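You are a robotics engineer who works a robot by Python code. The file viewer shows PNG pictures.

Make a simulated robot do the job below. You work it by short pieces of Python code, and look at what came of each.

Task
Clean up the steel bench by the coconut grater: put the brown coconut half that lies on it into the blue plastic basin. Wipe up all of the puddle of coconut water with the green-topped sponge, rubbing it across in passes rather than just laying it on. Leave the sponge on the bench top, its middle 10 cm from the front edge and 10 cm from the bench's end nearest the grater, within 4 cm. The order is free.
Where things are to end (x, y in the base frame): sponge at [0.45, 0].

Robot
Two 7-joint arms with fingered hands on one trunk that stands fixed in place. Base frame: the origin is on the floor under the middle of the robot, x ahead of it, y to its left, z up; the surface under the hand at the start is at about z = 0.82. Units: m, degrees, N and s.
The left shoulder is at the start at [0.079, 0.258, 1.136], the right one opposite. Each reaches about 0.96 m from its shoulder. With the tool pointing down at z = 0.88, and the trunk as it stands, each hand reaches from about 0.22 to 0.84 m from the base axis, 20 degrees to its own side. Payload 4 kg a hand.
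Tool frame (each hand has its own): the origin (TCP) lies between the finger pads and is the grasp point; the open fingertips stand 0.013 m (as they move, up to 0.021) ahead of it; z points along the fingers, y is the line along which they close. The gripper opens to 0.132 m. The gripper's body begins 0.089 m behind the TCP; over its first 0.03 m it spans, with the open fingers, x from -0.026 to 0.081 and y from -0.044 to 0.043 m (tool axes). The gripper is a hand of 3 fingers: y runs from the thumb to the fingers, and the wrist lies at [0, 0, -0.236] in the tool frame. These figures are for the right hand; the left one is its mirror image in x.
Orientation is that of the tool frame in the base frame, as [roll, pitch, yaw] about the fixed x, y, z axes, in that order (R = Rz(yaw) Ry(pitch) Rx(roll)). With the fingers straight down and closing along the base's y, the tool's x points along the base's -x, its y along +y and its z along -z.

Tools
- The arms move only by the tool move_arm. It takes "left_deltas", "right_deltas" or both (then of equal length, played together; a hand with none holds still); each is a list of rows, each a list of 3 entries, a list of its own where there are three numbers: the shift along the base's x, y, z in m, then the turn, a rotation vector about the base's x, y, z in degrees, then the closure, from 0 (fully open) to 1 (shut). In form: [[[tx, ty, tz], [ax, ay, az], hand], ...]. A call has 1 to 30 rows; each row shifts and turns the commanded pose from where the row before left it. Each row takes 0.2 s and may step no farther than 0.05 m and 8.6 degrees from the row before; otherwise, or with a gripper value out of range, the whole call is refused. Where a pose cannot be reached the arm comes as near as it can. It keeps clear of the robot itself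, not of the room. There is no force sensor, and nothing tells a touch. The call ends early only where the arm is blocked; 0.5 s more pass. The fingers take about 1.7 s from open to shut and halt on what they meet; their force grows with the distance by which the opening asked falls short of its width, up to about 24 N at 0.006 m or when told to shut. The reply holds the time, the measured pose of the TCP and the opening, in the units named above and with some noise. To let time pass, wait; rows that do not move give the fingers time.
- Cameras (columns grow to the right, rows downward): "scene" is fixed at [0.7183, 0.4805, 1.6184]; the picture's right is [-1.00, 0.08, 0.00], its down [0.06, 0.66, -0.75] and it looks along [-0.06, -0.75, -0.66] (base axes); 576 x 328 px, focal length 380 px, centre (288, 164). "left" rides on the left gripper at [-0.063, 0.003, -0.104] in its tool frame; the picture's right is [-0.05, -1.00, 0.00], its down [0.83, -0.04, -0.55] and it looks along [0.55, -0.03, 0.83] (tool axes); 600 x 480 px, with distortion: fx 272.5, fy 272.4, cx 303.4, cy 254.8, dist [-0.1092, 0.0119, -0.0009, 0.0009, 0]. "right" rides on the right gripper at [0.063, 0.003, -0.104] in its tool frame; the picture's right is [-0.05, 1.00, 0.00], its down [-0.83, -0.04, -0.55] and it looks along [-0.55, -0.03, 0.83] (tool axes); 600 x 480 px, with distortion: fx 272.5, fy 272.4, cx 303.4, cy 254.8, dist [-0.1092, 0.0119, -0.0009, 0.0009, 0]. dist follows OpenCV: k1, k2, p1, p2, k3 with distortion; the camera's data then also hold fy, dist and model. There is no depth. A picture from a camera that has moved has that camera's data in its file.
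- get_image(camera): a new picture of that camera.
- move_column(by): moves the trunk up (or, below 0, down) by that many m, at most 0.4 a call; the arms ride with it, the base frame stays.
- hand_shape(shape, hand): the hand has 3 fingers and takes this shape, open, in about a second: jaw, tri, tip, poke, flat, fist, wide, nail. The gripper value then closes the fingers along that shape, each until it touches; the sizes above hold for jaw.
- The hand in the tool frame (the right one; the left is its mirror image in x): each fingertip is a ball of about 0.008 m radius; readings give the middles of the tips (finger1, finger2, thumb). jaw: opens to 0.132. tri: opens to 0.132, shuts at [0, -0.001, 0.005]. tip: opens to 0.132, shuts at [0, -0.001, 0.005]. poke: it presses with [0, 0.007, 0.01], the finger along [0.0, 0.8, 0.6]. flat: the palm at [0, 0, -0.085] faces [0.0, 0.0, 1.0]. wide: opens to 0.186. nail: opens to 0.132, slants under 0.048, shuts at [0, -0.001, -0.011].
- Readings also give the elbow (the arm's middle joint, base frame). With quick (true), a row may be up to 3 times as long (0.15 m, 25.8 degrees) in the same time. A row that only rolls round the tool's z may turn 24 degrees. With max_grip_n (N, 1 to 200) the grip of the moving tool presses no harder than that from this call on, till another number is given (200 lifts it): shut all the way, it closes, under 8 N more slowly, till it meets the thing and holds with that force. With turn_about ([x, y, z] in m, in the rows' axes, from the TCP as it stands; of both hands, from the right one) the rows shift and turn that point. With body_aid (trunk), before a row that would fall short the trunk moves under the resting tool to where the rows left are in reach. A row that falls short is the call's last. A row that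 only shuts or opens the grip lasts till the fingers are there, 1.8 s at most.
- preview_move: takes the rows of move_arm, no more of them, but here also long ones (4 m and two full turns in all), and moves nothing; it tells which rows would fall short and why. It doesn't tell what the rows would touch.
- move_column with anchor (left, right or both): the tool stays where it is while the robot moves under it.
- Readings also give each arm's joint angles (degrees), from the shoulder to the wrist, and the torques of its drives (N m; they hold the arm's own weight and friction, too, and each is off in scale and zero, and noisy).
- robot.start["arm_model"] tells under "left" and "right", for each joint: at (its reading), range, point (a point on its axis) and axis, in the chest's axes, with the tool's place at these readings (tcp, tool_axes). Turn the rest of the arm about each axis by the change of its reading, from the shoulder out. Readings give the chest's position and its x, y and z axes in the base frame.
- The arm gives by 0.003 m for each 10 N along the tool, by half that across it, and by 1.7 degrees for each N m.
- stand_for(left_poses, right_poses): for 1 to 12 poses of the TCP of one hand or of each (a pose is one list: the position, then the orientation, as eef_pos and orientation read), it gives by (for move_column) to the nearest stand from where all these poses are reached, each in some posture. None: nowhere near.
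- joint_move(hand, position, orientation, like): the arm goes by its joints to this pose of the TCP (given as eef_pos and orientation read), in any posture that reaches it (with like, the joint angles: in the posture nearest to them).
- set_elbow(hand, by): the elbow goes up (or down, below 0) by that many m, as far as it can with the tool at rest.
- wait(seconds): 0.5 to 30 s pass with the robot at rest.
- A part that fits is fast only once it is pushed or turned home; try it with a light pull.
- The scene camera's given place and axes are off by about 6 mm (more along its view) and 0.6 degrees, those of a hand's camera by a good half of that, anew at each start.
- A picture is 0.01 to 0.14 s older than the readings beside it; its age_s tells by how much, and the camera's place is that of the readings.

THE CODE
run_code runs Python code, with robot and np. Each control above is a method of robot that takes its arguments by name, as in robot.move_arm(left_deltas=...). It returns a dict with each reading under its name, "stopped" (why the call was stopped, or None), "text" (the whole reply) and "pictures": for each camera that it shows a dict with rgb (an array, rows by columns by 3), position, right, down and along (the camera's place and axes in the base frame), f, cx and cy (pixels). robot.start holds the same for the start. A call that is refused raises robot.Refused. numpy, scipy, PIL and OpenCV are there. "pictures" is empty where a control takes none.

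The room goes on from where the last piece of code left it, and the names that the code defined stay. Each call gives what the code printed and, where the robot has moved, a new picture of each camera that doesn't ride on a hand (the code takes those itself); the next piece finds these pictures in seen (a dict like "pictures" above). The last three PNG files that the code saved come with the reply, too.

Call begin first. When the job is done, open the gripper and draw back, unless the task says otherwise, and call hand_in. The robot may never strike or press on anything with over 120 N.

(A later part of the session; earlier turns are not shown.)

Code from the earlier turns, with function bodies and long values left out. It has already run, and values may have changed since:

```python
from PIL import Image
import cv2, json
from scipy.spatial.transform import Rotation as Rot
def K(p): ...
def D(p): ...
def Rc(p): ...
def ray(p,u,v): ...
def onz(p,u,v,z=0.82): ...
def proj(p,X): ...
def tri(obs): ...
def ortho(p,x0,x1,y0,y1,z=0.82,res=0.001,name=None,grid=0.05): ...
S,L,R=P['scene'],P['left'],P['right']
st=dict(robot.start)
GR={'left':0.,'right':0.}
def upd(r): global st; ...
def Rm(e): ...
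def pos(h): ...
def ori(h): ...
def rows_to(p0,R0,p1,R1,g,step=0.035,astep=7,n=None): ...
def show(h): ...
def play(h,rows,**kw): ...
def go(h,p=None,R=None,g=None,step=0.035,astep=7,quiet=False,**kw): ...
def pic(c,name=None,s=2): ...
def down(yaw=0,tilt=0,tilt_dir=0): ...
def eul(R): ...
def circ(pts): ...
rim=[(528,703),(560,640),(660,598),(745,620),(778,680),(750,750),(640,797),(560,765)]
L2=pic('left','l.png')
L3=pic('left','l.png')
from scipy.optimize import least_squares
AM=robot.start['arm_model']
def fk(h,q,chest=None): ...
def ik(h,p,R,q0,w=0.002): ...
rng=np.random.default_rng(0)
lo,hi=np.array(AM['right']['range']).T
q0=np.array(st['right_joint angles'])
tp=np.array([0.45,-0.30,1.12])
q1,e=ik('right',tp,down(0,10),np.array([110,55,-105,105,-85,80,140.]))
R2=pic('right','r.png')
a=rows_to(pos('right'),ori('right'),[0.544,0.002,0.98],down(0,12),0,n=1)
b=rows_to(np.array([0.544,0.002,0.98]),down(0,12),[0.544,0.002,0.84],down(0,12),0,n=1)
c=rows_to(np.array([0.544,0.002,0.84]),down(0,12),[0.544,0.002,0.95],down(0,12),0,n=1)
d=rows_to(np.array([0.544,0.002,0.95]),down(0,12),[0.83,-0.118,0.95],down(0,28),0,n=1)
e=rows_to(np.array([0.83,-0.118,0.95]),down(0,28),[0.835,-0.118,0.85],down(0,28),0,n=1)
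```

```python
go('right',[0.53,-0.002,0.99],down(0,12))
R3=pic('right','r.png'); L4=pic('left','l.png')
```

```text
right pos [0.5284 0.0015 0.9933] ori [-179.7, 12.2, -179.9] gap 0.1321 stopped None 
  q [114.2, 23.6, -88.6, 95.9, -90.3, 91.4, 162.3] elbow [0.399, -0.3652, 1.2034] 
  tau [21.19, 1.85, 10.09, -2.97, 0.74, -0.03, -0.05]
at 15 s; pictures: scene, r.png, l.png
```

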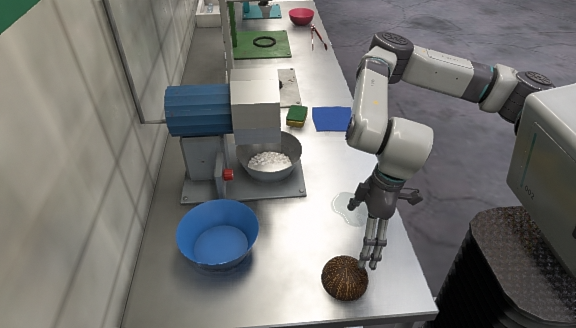

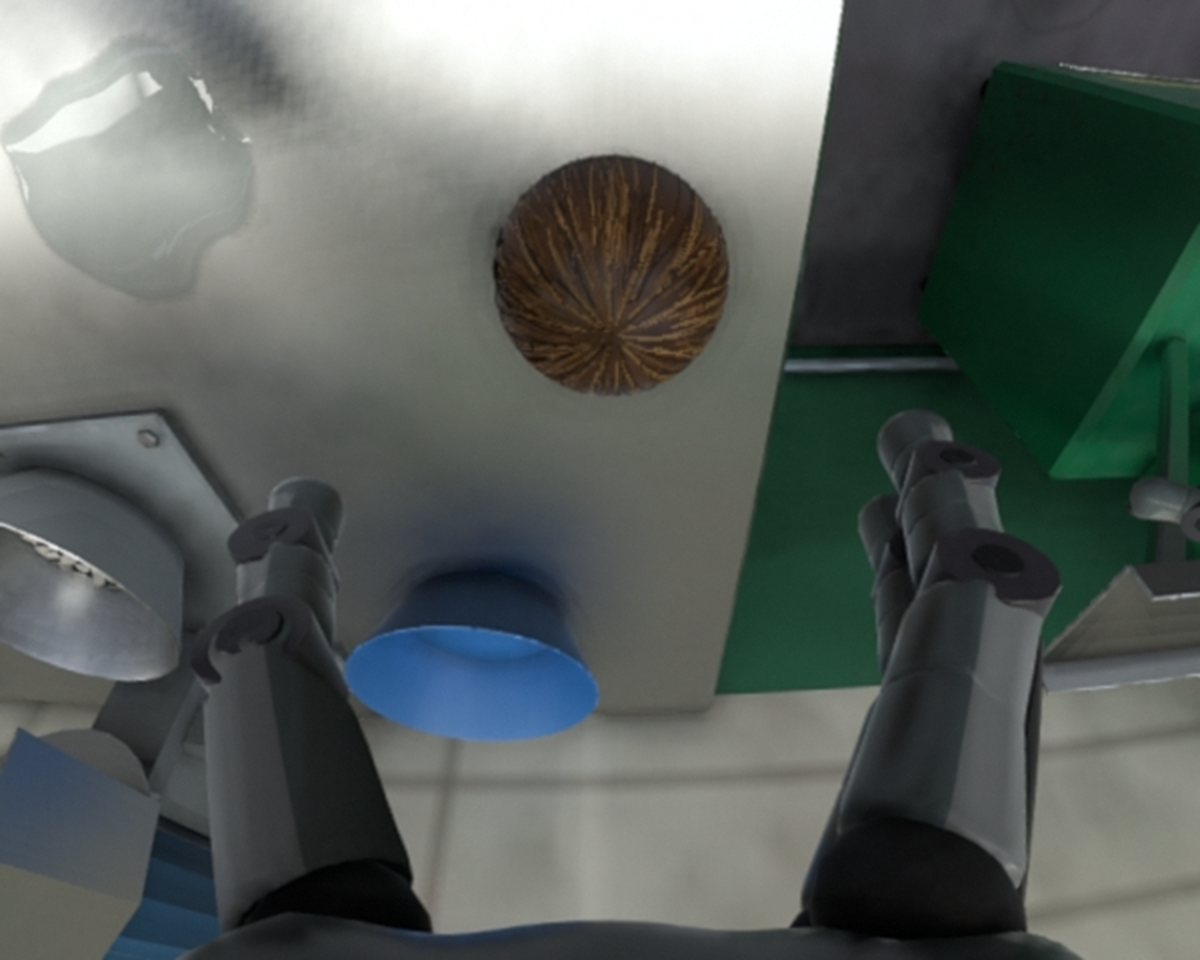

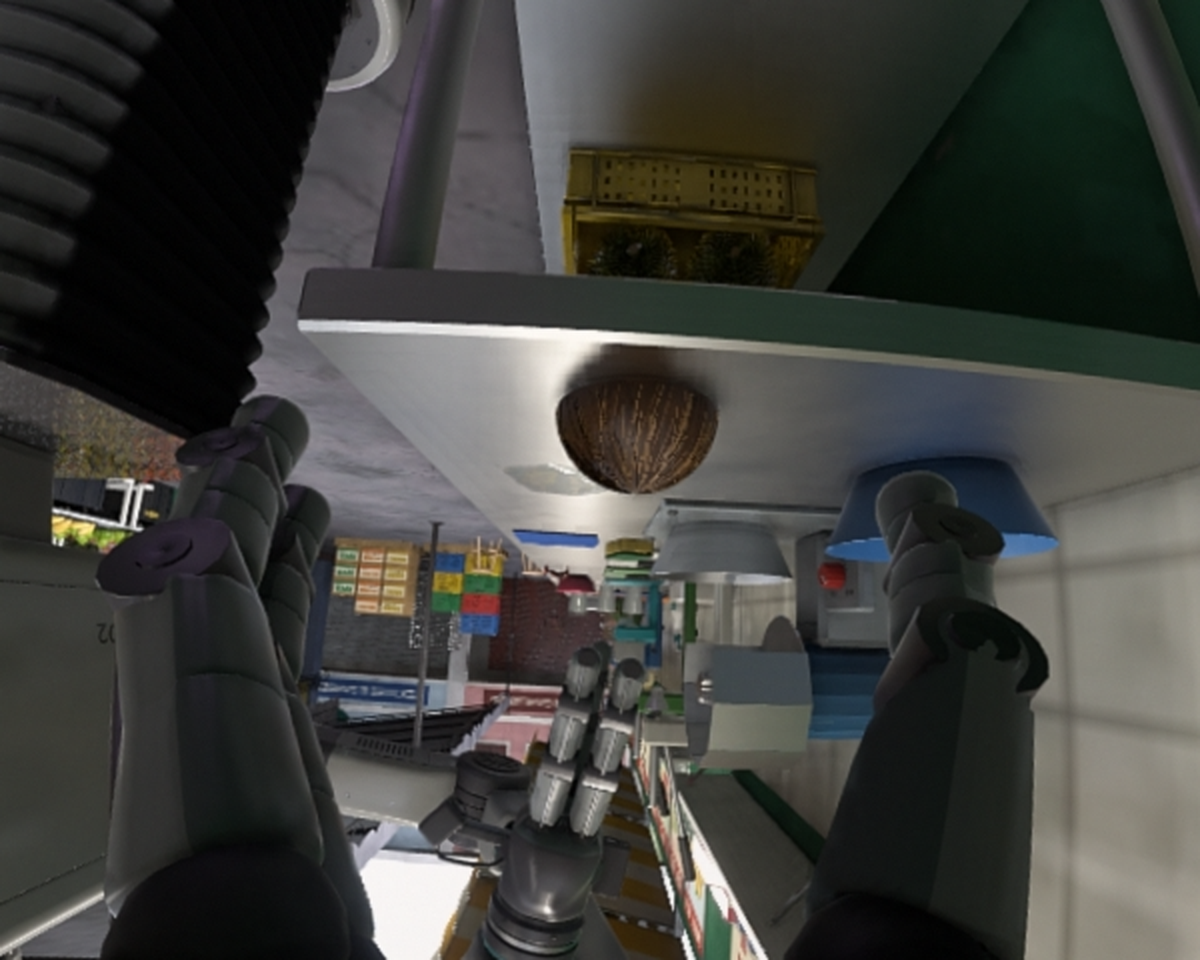

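```python
V={'S':(S,'scene',3),'L':(L,'left',2),'L2':(L2,'left',2),'L3':(L3,'left',2),'L4':(L4,'left',2),'R':(R,'right',2),'R2':(R2,'right',2),'R3':(R3,'right',2)}
F={'bolt1':{'S':(905,573),'L':(1042,127),'R':(821,397),'L2':(671,532),'R2':(631,415),'R3':(149,437)},
'pc1':{'S':(919,586),'L':(1014,142),'R':(834,378),'L2':(663,518),'R2':(648,396),'R3':(160,410)},
'bolt2':{'R':(563,407),'R2':(358,431)},
'apex':{'S':(1037,803),'L':(668,178),'R':(1152,329),'L2':(636,390),'L3':(635,491),'R2':(1037,359),'R3':(611,338)},
'cl1':{'S':(1074,391),'L':(1176,425),'R':(461,111),'R2':(169,132),'L2':(510,601)},
'cl2':{'S':(950,393),'R':(479,311),'R2':(247,338),'L2':(596,607)},
'bolt3':{'S':(894,307),'R':(300,381),'R2':(97,412)},
'bc':{'S':(1314,932),'L':(541,400),'L2':(370,224),'L3':(301,331)},
'hood':{'S':(842,428),'L2':(720,670),'R':(849,562),'R3':(18,729)}}
CAL={c:np.zeros(6) for c in ['scene','left','right']}
def corr(p,c,x=None):
    x=CAL[c] if x is None else x
    q=dict(p);R0=Rc(p);R1=R0@Rot.from_rotvec(x[3:],degrees=True).as_matrix()
    q['position']=np.array(p['position'])+R0@x[:3];q['right'],q['down'],q['along']=R1.T;return q
def px(u,s): return (np.array(u,float)+0.5)/s-0.5
ft=np.array(st['right_fingertips']);ftw=pos('right')+ori('right').apply(ft)
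known=[('L4',ftw[0],(584,662)),('L4',ftw[1],(628,672))]
def BA():
    names=list(F);X0=np.array([tri([(V[k][0],*px(uv,V[k][2])) for k,uv in F[n].items()])[0] for n in names])
    cams=['scene','left','right']
    def f(x):
        cal={c:x[6*i:6*i+6] for i,c in enumerate(cams)};X=x[18:].reshape(-1,3);res=[]
        pc={k:corr(v[0],v[1],cal[v[1]]) for k,v in V.items()}
        for n,Xi in zip(names,X):
            for k,uv in F[n].items(): res+=list((proj(pc[k],Xi)[0]-px(uv,V[k][2]))/0.8)
        for k,Xi,uv in known: res+=list((proj(pc[k],Xi)[0]-px(uv,V[k][2]))/1.5)
        res+=list(cal['scene']/[.006,.006,.01,.6,.6,.6])+list(cal['left']/[.0035,.0035,.005,.35,.35,.35])+list(cal['right']/[.0035,.0035,.005,.35,.35,.35])
        return np.array(res)
    s=least_squares(f,np.r_[np.zeros(18),X0.ravel()],loss='soft_l1',x_scale='jac')
    for i,c in enumerate(cams): CAL[c]=s.x[6*i:6*i+6];print(c,CAL[c])
    for n,Xi in zip(names,s.x[18:].reshape(-1,3)): print(n,Xi)
    print('rms',np.sqrt(np.mean(s.fun**2)),np.abs(s.fun).max())
BA()
Sc=corr(S,'scene');R3c=corr(R3,'right');Lc=corr(L,'left')
for z in [0.885,0.89,0.895,0.90]: print(z,circ([onz(Sc,*px(uv,3),z) for uv in rim]),circ([onz(R3c,*px(uv,2),z) for uv in [(346,668),(380,634),(440,625),(520,635),(580,661),(598,692),(570,728),(490,741),(410,729),(360,701)]]))
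print('coco',circ([onz(R3c,*px(uv,2),0.823) for uv in [(495,265),(515,205),(560,167),(615,155),(670,170),(712,210),(729,270)]]))
print('coco',circ([onz(Lc,*px(uv,2),0.823) for uv in [(589,175),(610,118),(665,96),(715,120),(733,170),(712,225),(660,253),(610,230)]]))
```

```text
scene [ 0.0019 -0.0034  0.0046 -0.406   0.0446  0.0521]
left [ 0.0032 -0.0023  0.0036  0.1037 -0.3242 -0.4847]
right [ 0.0013 -0.006  -0.0052  0.0517  0.3868 -0.055 ]
bolt1 [ 0.6131 -0.2831  0.8328]
pc1 [ 0.5997 -0.2698  0.8245]
bolt2 [ 0.6163 -0.5166  0.8266]
apex [0.5452 0.0037 0.878 ]
cl1 [ 0.3808 -0.5716  0.8203]
cl2 [ 0.5271 -0.5808  0.8197]
bolt3 [ 0.574  -0.7539  0.8292]
bc [0.3545 0.0963 0.8222]
hood [ 0.6694 -0.3081  0.9969]
rms 1.2022424043500808 9.468637630045151
0.885 (array([ 0.8353, -0.121 ]), np.float64(0.1000133598770014), np.float64(0.0034846257419963445)) (array([ 0.8467, -0.1205]), np.float64(0.10304825345730985), np.float64(0.002881401168151554))
0.89 (array([ 0.8345, -0.117 ]), np.float64(0.09933105496515782), np.float64(0.0034608531453950847)) (array([ 0.8363, -0.1173]), np.float64(0.10041968272573641), np.float64(0.0028079019430562457))
0.895 (array([ 0.8337, -0.1129]), np.float64(0.09864875005330691), np.float64(0.0034370805487831113)) (array([ 0.8258, -0.1141]), np.float64(0.09779111199415988), np.float64(0.0027344027179639074))
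0.9 (array([ 0.8329, -0.1088]), np.float64(0.09796644514145712), np.float64(0.0034133079521734416)) (array([ 0.8154, -0.1109]), np.float64(0.0951625412625914), np.float64(0.00266090349286241))
coco (array([0.5463, 0.0048]), np.float64(0.05614122618521671), np.float64(0.00016696894619137176))
coco (array([0.5446, 0.0043]), np.float64(0.05527979015690831), np.float64(0.0009125674157218142))
at 15 s; pictures: none, as the robot has not moved
```

```python
go('right',[0.5455,0.0045,0.95],down(12,12,12))
r=upd(robot.move_column(by=-0.09,anchor='both'));print(r['stopped'],st['chest position'],st['chest axes'],st['trunk travel left (down, up)'])
upd(robot.wait(seconds=0.5));show('right');show('left')
def prev(h,ways):
    p0,R0=pos(h),ori(h);rows=[]
    for p,R_ in ways:
        rows+=rows_to(p0,R0,p,R_,GR[h],n=1);p0,R0=np.array(p,float),R_
    t=robot.preview_move(**{h+'_deltas':rows})['text'];return t
for t in [16,18,20,22,24]:
    print(t,prev('right',[([0.5455,0.0045,0.84],down(12,12,12)),([0.5455,0.0045,0.94],down(12,12,12)),([0.836,-0.117,0.94],down(12,t,12)),([0.836,-0.117,0.85],down(12,t,12)),([0.836,-0.117,0.96],down(12,t,12))]).split('\n')[0])
```

```text
right pos [0.5463 0.0017 0.9499] ori [179.6, 12.1, -168.0] gap 0.1321 stopped None 
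  q [109.7, 25.1, -90.1, 95.2, -93.3, 85.7, 148.4] elbow [0.3979, -0.3744, 1.1741] 
  tau [21.96, 1.04, 10.6, -2.21, 0.77, -0.1, 0.1]
None [0.0938, 0.0011, 1.0395] [[0.935, -0.0005, -0.3547], [-0.0001, 1.0, -0.0015], [0.3547, 0.0014, 0.935]] [-0.085, 0.376]
right pos [0.5464 0.0014 0.9502] ori [179.6, 12.2, -168.0] gap 0.1321 stopped None 
  q [124.3, 25.0, -80.9, 98.3, -86.3, 96.7, 152.1] elbow [0.438, -0.3766, 1.106] 
  tau [19.97, 2.07, 9.49, -3.16, 0.78, -0.11, -0.05]
left pos [0.5206 0.2419 0.9369] ori [179.7, -45.3, -89.9] gap 0.1319 stopped None 
  q [117.4, 83.1, -91.5, 110.3, -46.6, 74.6, 23.1] elbow [0.195, 0.5914, 1.0366] 
  tau [12.78, -1.37, 9.51, 0.99, 0.7, -0.26, 0.02]
16 every row is in reach
18 every row is in reach
20 every row is in reach
22 every row is in reach
24 every row is in reach
at 18 s; pictures: scene
```

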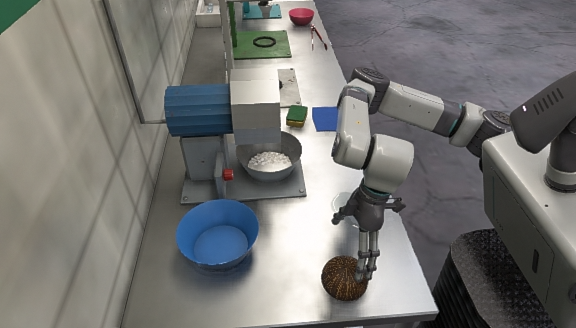

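```python
go('right',[0.5455,0.0045,0.875],down(12,10,12),step=0.02)
upd(robot.wait(seconds=0.5));show('right')
R4=pic('right','r.png'); L5=pic('left','l.png')
```

```text
right pos [0.5461 0.0053 0.8746] ori [-179.6, 9.6, -167.9] gap 0.1321 stopped None 
  q [118.3, 24.7, -85.2, 99.8, -90.7, 92.5, 153.2] elbow [0.4417, -0.3722, 1.0717] 
  tau [21.17, 2.46, 10.39, -2.22, 0.81, -0.02, 0.04]
right pos [0.546  0.0053 0.8745] ori [-179.6, 9.6, -168.0] gap 0.1321 stopped None 
  q [118.3, 24.7, -85.2, 99.9, -90.8, 92.5, 153.2] elbow [0.4435, -0.3708, 1.0738] 
  tau [20.37, 2.03, 9.94, -1.93, 0.76, -0.06, 0.01]
at 20 s; pictures: scene, r.png, l.png
```

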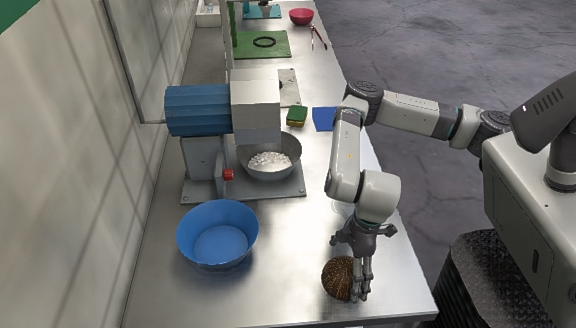

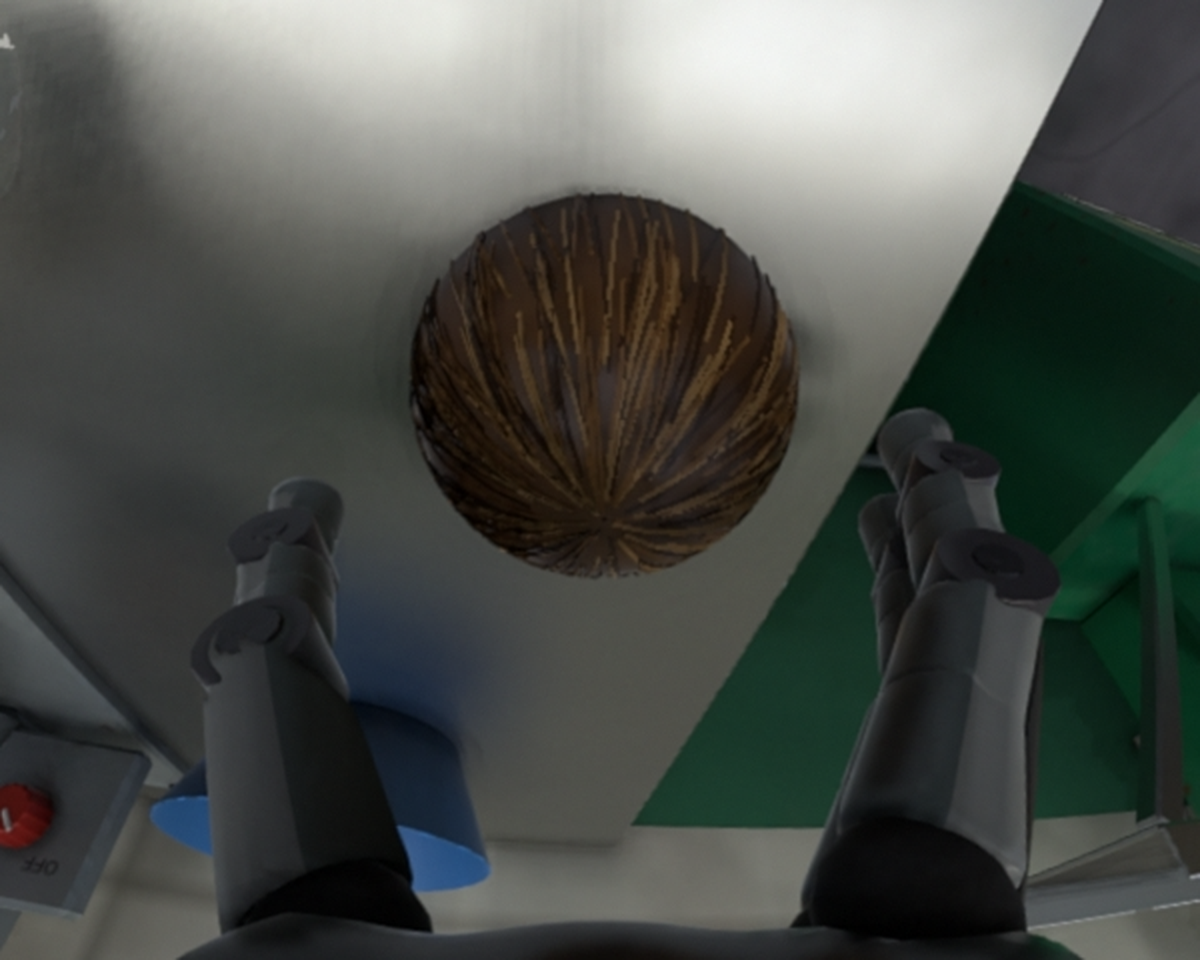

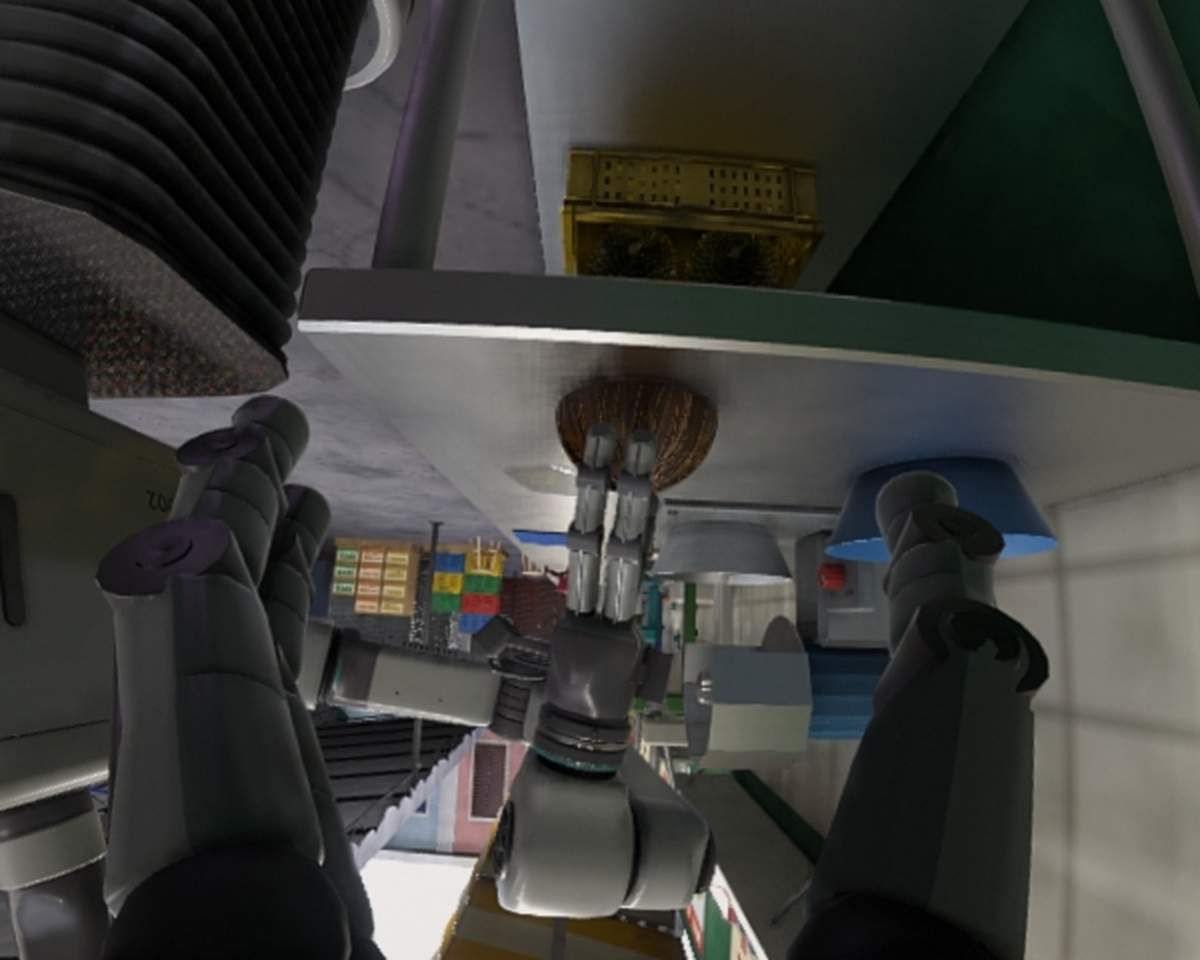

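```python
R4c=corr(R4,'right');print('apex',onz(R4c,*px((604,520),2),0.878),circ([onz(R4c,*px(uv,2),0.823) for uv in [(437,280),(483,232),(540,204),(605,193),(665,203),(722,231),(770,280)]]))
go('right',[0.5455,0.0045,0.840],down(12,8,12),step=0.012)
print(st['right_fingertips'])
rows=[[[0,0,0],[0,0,0],g] for g in [0.05,0.1,0.15,0.2,0.25,0.3,0.35,0.4,0.4,0.4]]
play('right',rows,max_grip_n=16);show('right');print(st['right_fingertips'])
R5=pic('right','r.png'); L5=pic('left','l.png')
```

```text
apex [0.5439 0.0054 0.878 ] (array([0.5466, 0.0058]), np.float64(0.056683253259086304), np.float64(0.00019615427142494202))
right pos [0.5465 0.003  0.84  ] ori [-180.0, 8.2, -168.0] gap 0.1321 stopped None 
  q [115.4, 25.0, -86.9, 100.0, -92.3, 90.5, 153.1] elbow [0.4428, -0.3716, 1.0564] 
  tau [20.71, 2.06, 10.05, -1.79, 0.84, -0.12, -0.02]
[[0.0121, 0.0731, 0.005], [-0.0118, 0.0743, 0.0047], [0.0005, -0.0756, 0.004]]
right pos [0.5463 0.0032 0.8401] ori [-180.0, 8.2, -168.0] gap 0.0928 stopped None 
  q [115.4, 25.0, -86.9, 100.0, -92.3, 90.5, 153.1] elbow [0.4428, -0.3716, 1.0564] 
  tau [20.79, 2.09, 10.18, -2.12, 0.63, -0.01, 0.06]
[[0.0124, 0.0561, 0.0064], [-0.0124, 0.0521, 0.0057], [0.0, -0.0542, 0.0049]]
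at 25 s; pictures: scene, r.png, l.png
```

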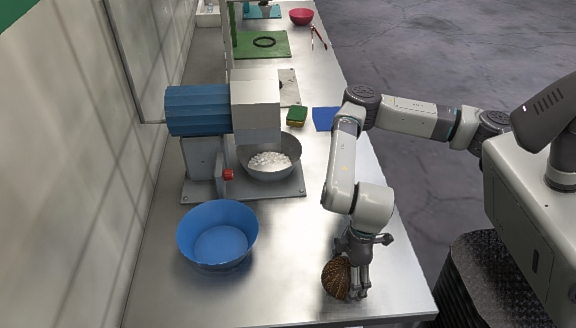

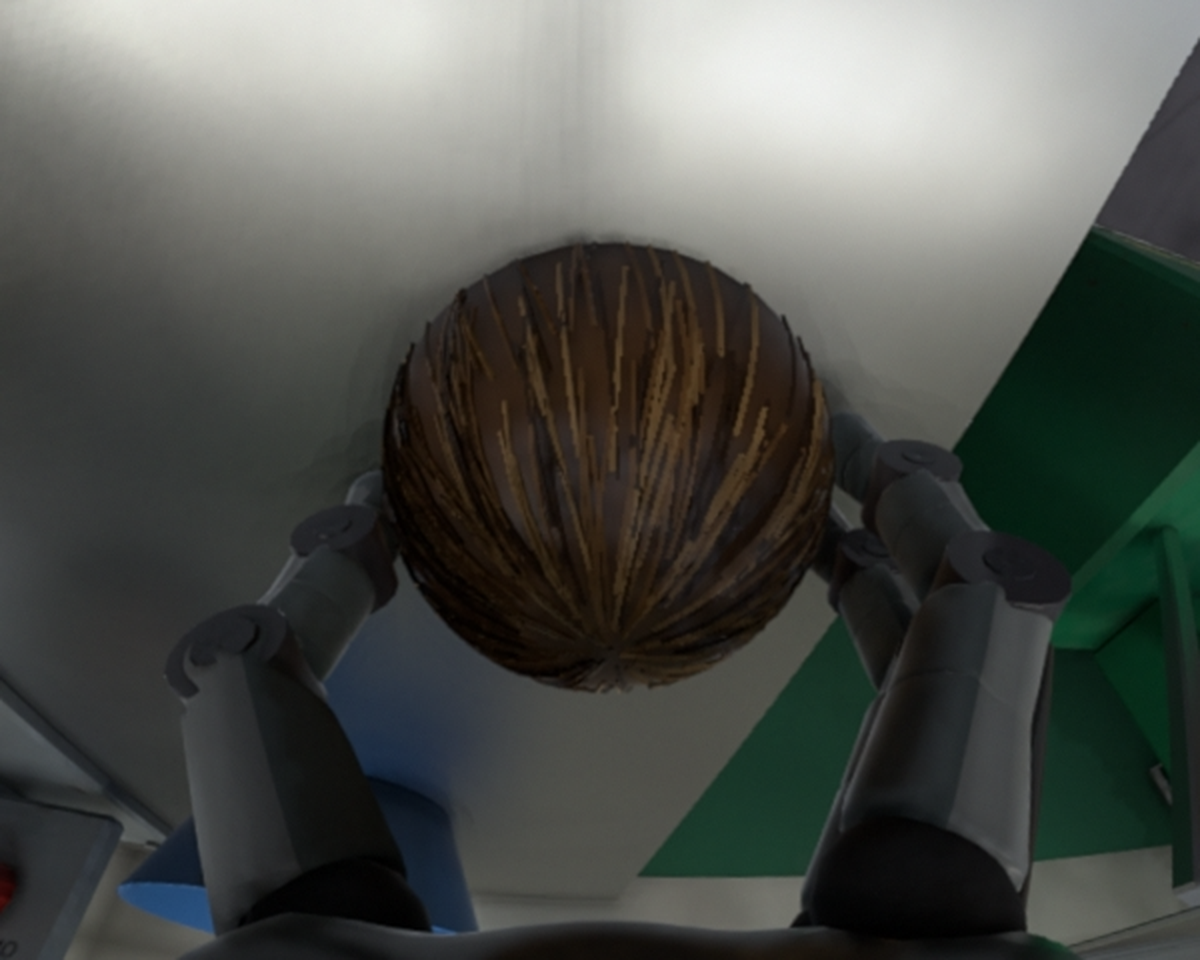

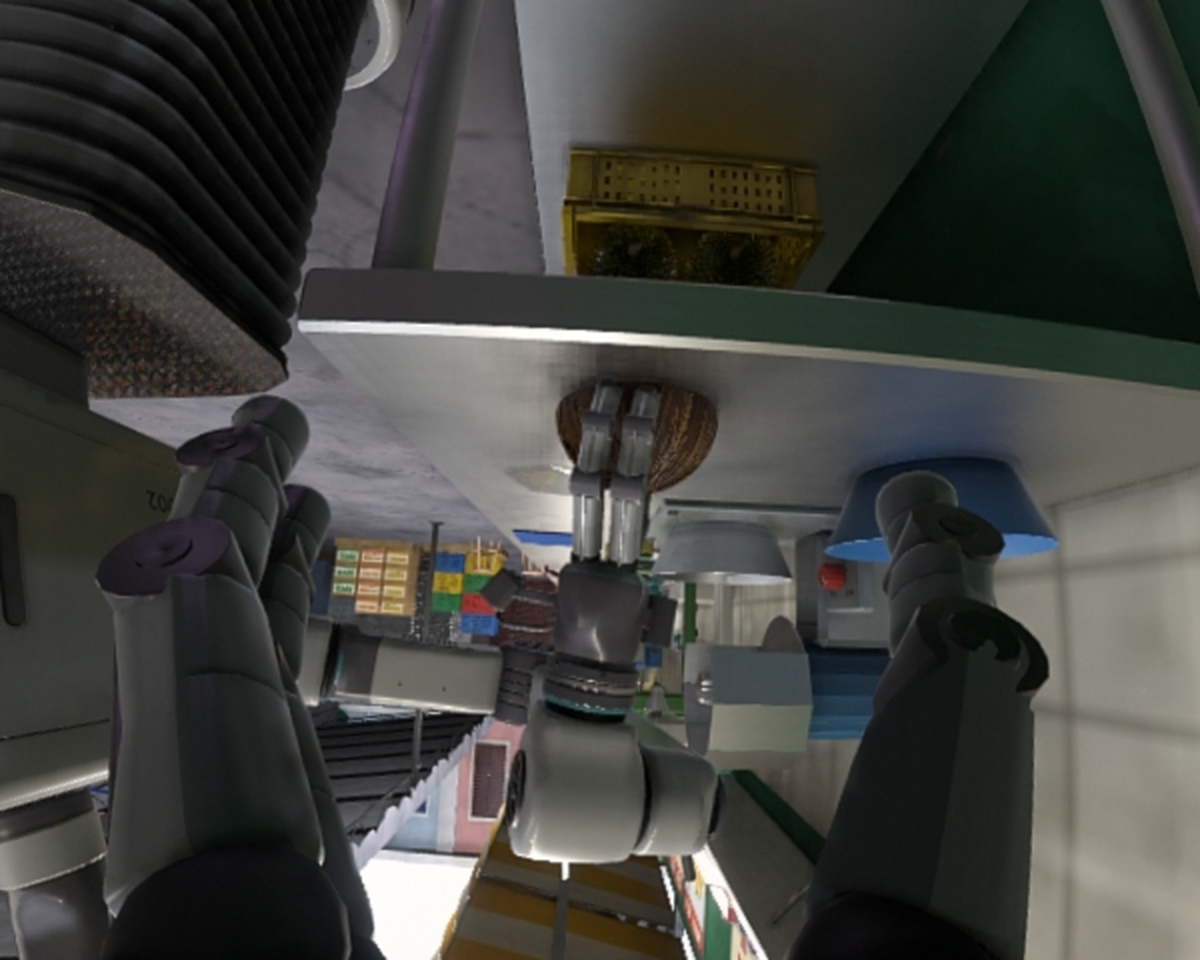

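```python
R5c=corr(R5,'right');L5c=corr(L5,'left')
for z in [0.878,0.885,0.89]: print('apex',onz(R5c,*px((613,660),2),z))
for z in [0.822,0.826,0.83,0.835]: print(z,circ([onz(R5c,*px(uv,2),z) for uv in [(410,345),(462,290),(525,258),(605,241),(680,252),(748,285),(800,340)]]))
def crop(p,box,name,s=6,flip=False,gain=1.0):
    im=Image.fromarray(np.clip(p['rgb']*float(gain),0,255).astype(np.uint8)).crop(box);im=im.resize((im.width*s,im.height*s),Image.BICUBIC)
    if flip: im=im.rotate(180)
    if name: im.save(name)
    return im
a=crop(L4,(260,170,380,270),None,6,True,1.6);b=crop(L5,(260,170,380,270),None,6,True,1.6)
Image.fromarray(np.hstack([np.array(a),np.array(b)])).save('c.png')
```

```text
apex [0.5479 0.0049 0.878 ]
apex [0.5372 0.003  0.885 ]
apex [0.5295 0.0015 0.89  ]
0.822 (array([0.5456, 0.0041]), np.float64(0.055483096296252726), np.float64(0.00033764188073326373))
0.826 (array([0.5426, 0.0036]), np.float64(0.053511541064503836), np.float64(0.0003256439992029084))
0.83 (array([0.5396, 0.003 ]), np.float64(0.051539985832749005), np.float64(0.00031364611766752926))
0.835 (array([0.5358, 0.0024]), np.float64(0.04907554179305432), np.float64(0.00029864876575312616))
at 25 s; pictures: c.png
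```

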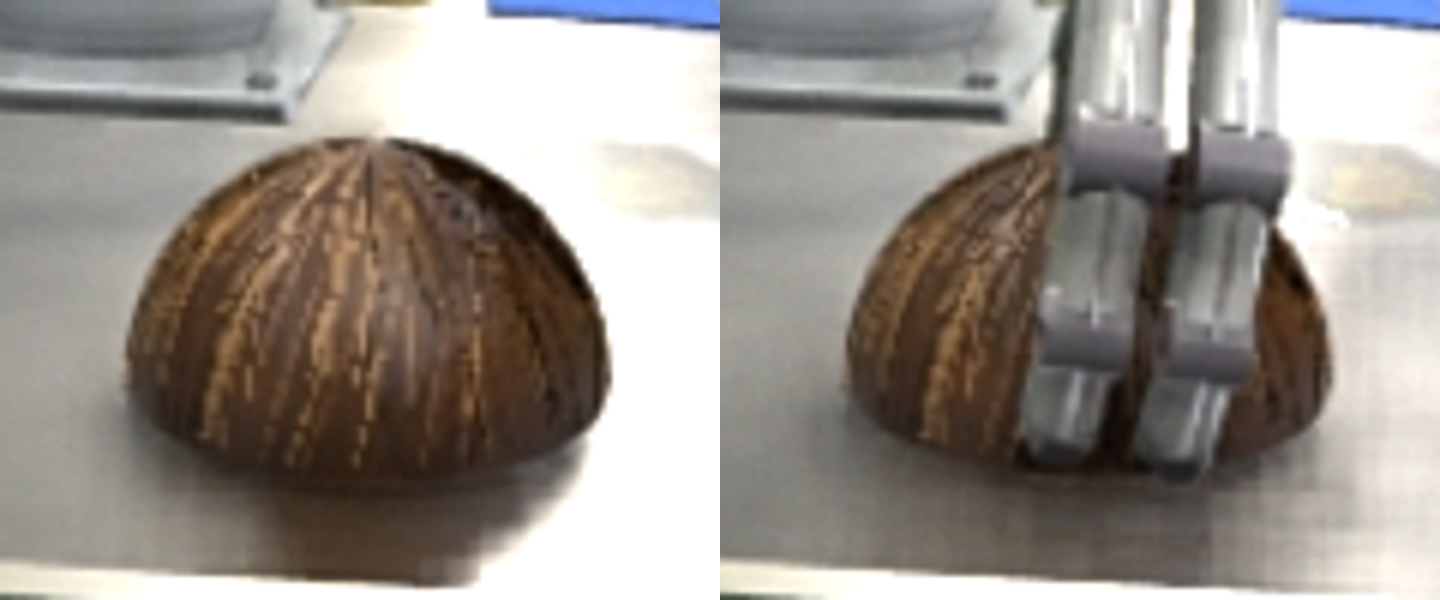

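```python
play('right',[[[0,0,0.003],[0,0,0],0.4]]*5);show('right');print(st['right_fingertips'])
upd(robot.wait(seconds=1.0));print(st['right_finger_gap'])
R6=pic('right','r.png'); L6=pic('left')
a=crop(L5,(260,170,380,270),None,6,True,1.6);b=crop(L6,(260,170,380,270),None,6,True,1.6)
Image.fromarray(np.hstack([np.array(a),np.array(b)])).save('c.png')
```

```text
right pos [0.5449 0.0047 0.8548] ori [-180.0, 8.1, -168.0] gap 0.0925 stopped None 
  q [116.4, 24.8, -85.9, 99.8, -91.1, 91.8, 153.0] elbow [0.4445, -0.3714, 1.0614] 
  tau [21.95, 1.38, 11.54, -2.14, 0.99, -0.01, -0.06]
[[0.0124, 0.0561, 0.0064], [-0.0124, 0.0521, 0.0057], [0.0, -0.0542, 0.0049]]
0.0925
at 28 s; pictures: scene, r.png, c.png
```

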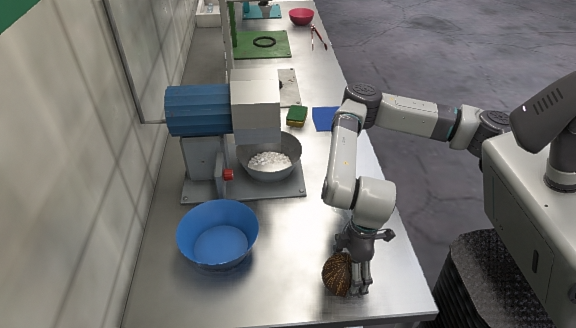

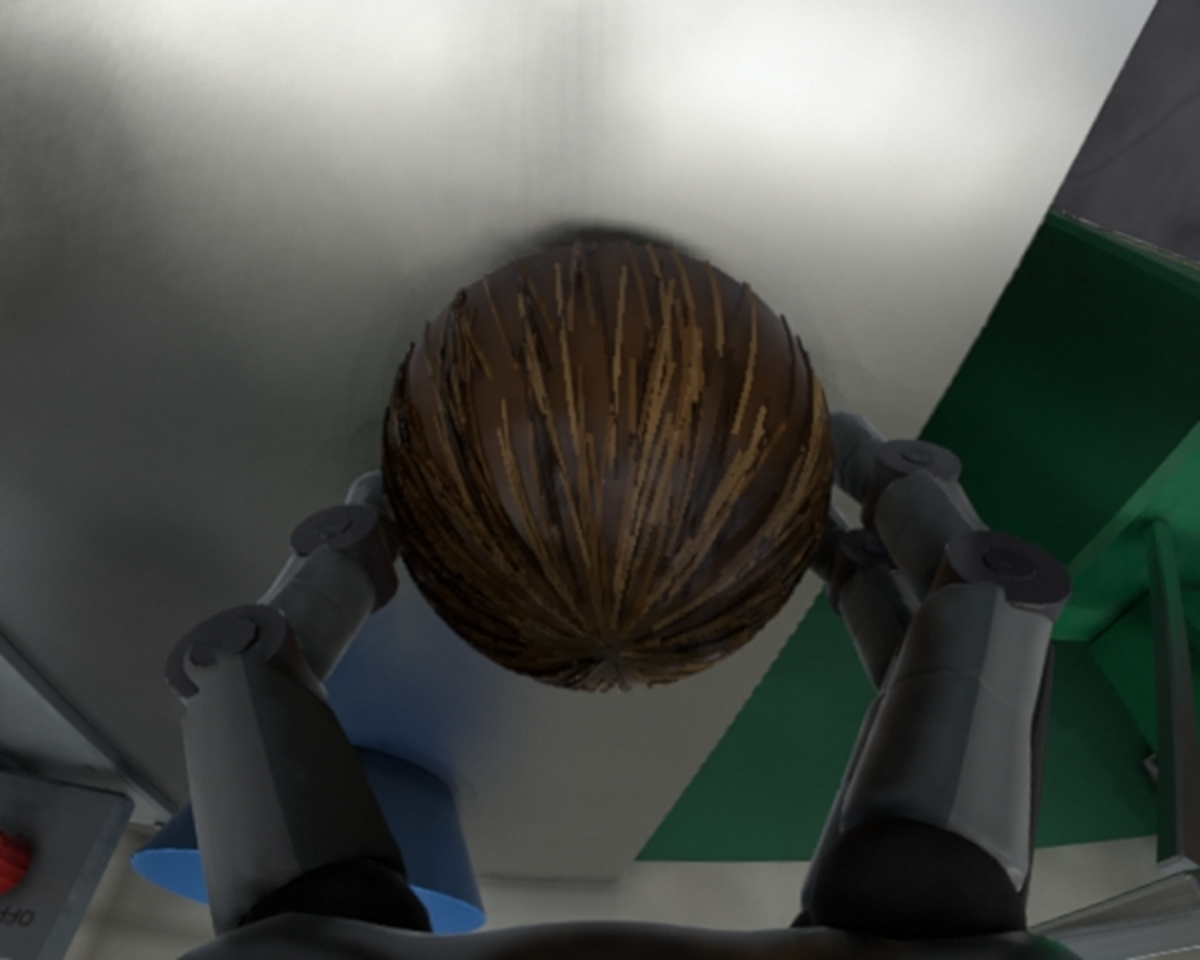

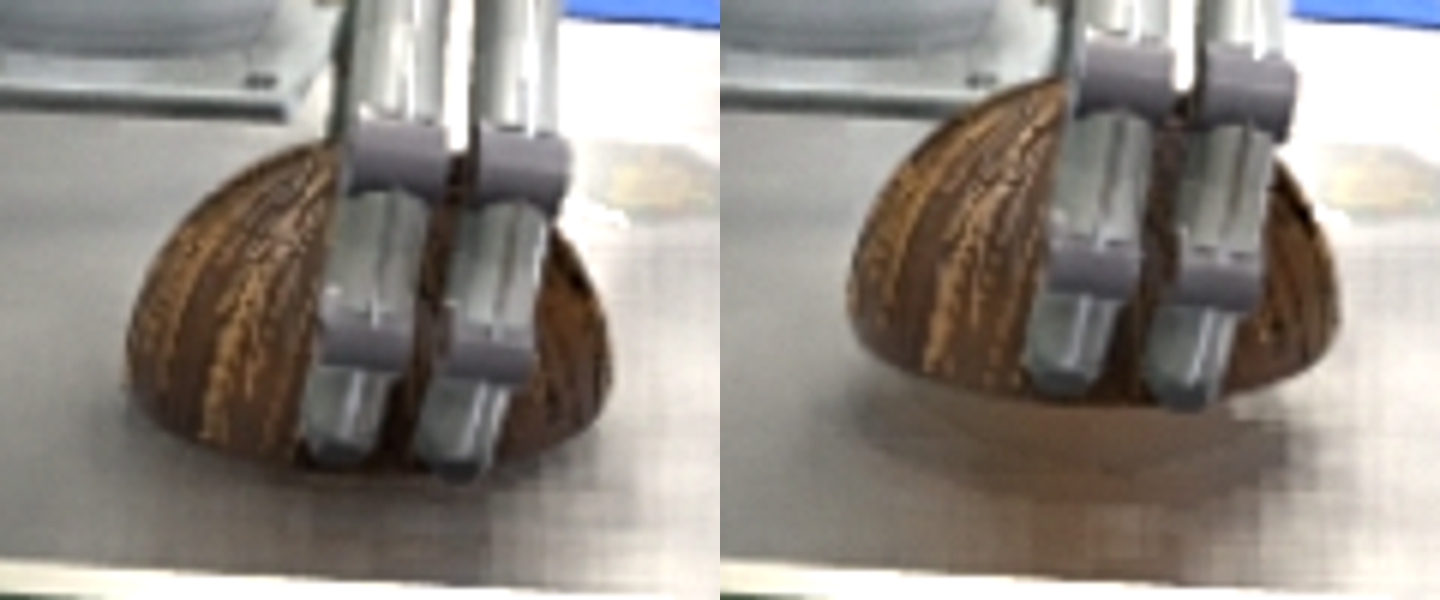

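```python
w=[([0.62,-0.027,0.87],down(12,8,12)),([0.65,-0.04,0.94],down(12,10,12)),([0.836,-0.117,0.94],down(12,17,12))]
print(prev('right',w))
go('right',*w[0],step=0.015);go('right',*w[1],step=0.015)
if st['right_finger_gap']>0.089:
    go('right',*w[2],step=0.018)
R7=pic('right','r.png'); L7=pic('left','l.png')
```

```text
every row is in reach
right fingertips at the last pose, as now bent (base frame): [[0.815, -0.066, 0.931], [0.838, -0.065, 0.938], [0.849, -0.171, 0.936]]
right pos [ 0.6184 -0.0264  0.8701] ori [-180.0, 8.1, -168.0] gap 0.0925 stopped None 
  q [116.7, 26.0, -85.1, 88.4, -91.2, 92.4, 140.4] elbow [0.4449, -0.3791, 1.065] 
  tau [24.37, 1.94, 11.44, -1.96, 0.84, -0.19, 0.04]
right pos [ 0.6525 -0.0401  0.9398] ori [179.6, 9.8, -168.0] gap 0.0924 stopped None 
  q [121.4, 25.3, -81.9, 81.0, -89.0, 96.5, 134.1] elbow [0.4407, -0.3746, 1.0899] 
  tau [24.16, 1.17, 11.08, -2.09, 0.84, -0.24, -0.05]
right pos [ 0.8358 -0.1176  0.9384] ori [-179.7, 17.0, -168.1] gap 0.0926 stopped None 
  q [120.3, 17.1, -82.7, 43.9, -95.6, 87.1, 104.9] elbow [0.4501, -0.3274, 1.0863] 
  tau [29.2, 1.71, 8.32, -0.47, 0.9, -0.52, 0.12]
at 34 s; pictures: scene, r.png, l.png
```

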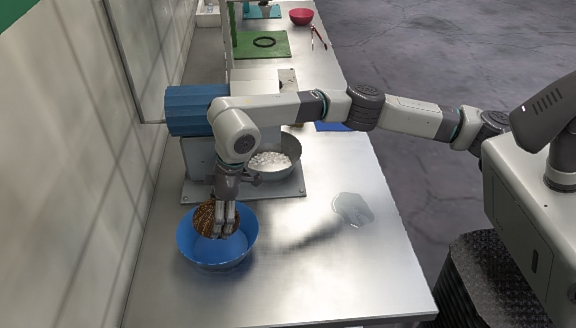

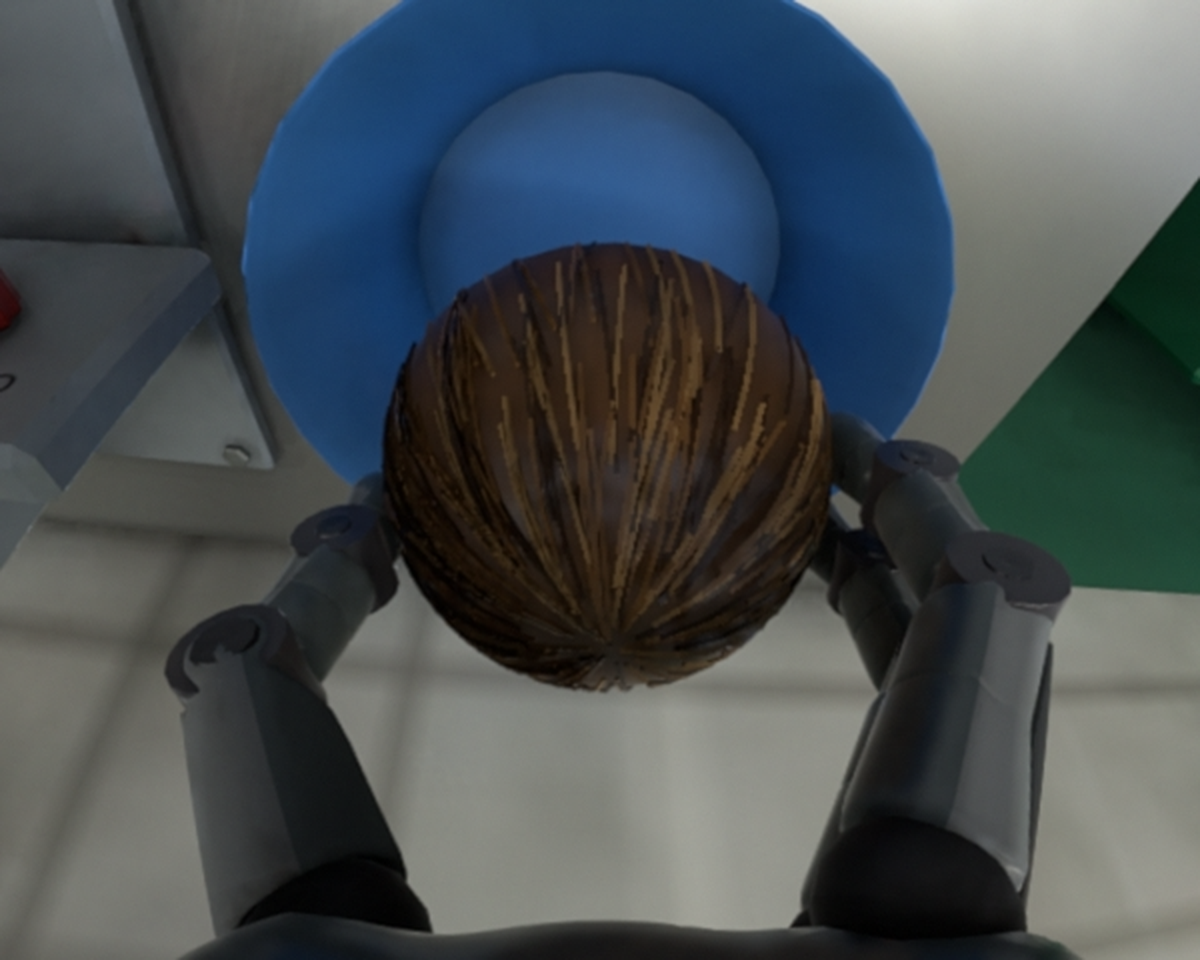

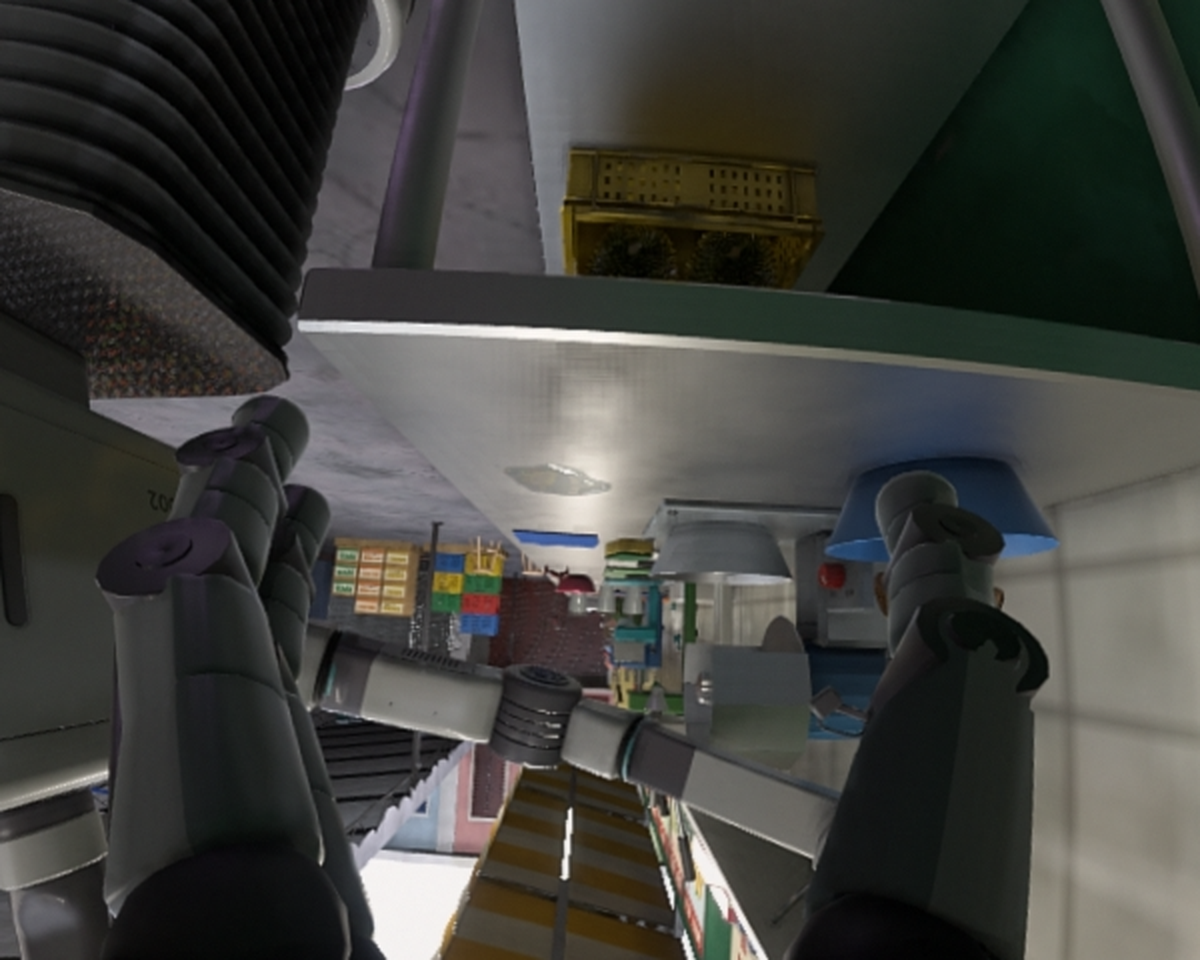

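```python
R7c=corr(R7,'right')
for z in [0.822,0.826,0.83]: print('bot',z,circ([onz(R7c,*px(uv,2),z) for uv in [(430,300),(421,230),(450,145),(520,92),(600,72),(690,92),(755,155),(779,240),(772,295)]]))
for z in [0.885,0.89,0.895]: print('rim',z,circ([onz(R7c,*px(uv,2),z) for uv in [(340,478),(270,385),(243,275),(277,130),(400,3),(800,3),(880,70),(935,155),(954,270),(940,350),(895,430)]]))
for t in [8,10,12,14]:
    print(t,prev('right',[([0.835,-0.117,0.88],down(12,t+2,12)),([0.835,-0.117,0.846],down(12,t,12))]).split('\n')[0])
```

```text
bot 0.822 (array([ 0.8372, -0.1161]), np.float64(0.06712709335211611), np.float64(0.0006426557251220932))
bot 0.826 (array([ 0.8352, -0.1165]), np.float64(0.06575463890674513), np.float64(0.00062951623608197))
bot 0.83 (array([ 0.8332, -0.1168]), np.float64(0.0643821844613904), np.float64(0.0006163767470543091))
rim 0.885 (array([ 0.8408, -0.1162]), np.float64(0.10203608309300206), np.float64(0.0009062508692465054))
rim 0.89 (array([ 0.8369, -0.1168]), np.float64(0.09818975821387471), np.float64(0.0008720890790307467))
rim 0.895 (array([ 0.833 , -0.1174]), np.float64(0.09434343333475259), np.float64(0.0008379272888196787))
8 every row is in reach
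10 every row is in reach
12 every row is in reach
14 every row is in reach
at 34 s; pictures: scene
```

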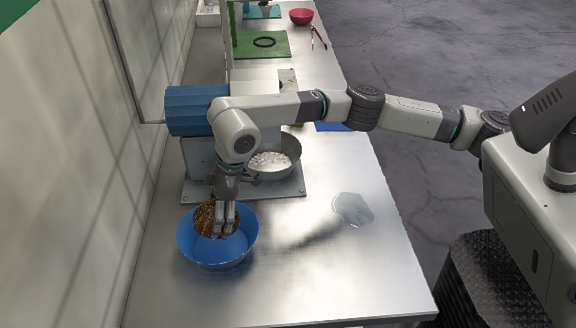

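```python
q=np.array(st['right_joint angles'])
p_,R_,pts=fk('right',q);print(p_,pos('right'));print(np.array(pts))
q2,e=ik('right',np.array([0.836,-0.1165,0.847]),down(12,11,12),q,w=0.01);print(q2,e);pts2=fk('right',q2)[2];print(np.array(pts2))
H=np.array([0.669,-0.308,1.0])
for P_ in (pts,pts2):
    a,b=P_[3],P_[5];d=(b-a)[:2]/np.linalg.norm((b-a)[:2]);print('plan distance',np.cross(np.r_[d,0],np.r_[(H-a)[:2],0])[2])
S2=pic('scene');im=np.ascontiguousarray(cv2.resize(S2['rgb'].astype(np.uint8),None,fx=4,fy=4,interpolation=cv2.INTER_CUBIC))
uv=proj(corr(S2,'scene'),np.array(pts[1:]))*4+1.5
for i in range(len(uv)-1): cv2.line(im,tuple(map(int,uv[i])),tuple(map(int,uv[i+1])),(255,0,0),2)
Image.fromarray(im[200:1150,600:2100]).save('s.png')
```

```text
[ 0.832  -0.1176  0.9426] [ 0.8358 -0.1176  0.9384]
[[ 0.1273 -0.1835  1.0261]
 [ 0.1274 -0.2571  1.0263]
 [ 0.2234 -0.2871  1.0428]
 [ 0.4558 -0.327   1.0865]
 [ 0.5732 -0.3017  1.1142]
 [ 0.7632 -0.1304  1.1683]
 [ 0.7792 -0.1274  1.1158]]
[113.3452  13.1881 -84.3328  36.6013 -95.5058  85.0125 101.3819] 0.008235498923621475
[[ 0.1273 -0.1835  1.0261]
 [ 0.1274 -0.2571  1.0263]
 [ 0.2265 -0.2804  1.0311]
 [ 0.4647 -0.304   1.0456]
 [ 0.5861 -0.2858  1.0558]
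 [ 0.7917 -0.1259  1.079 ]
 [ 0.802  -0.1237  1.025 ]]
plan distance -0.09888283832144099
plan distance -0.10122522695904392
at 34 s; pictures: s.png
```

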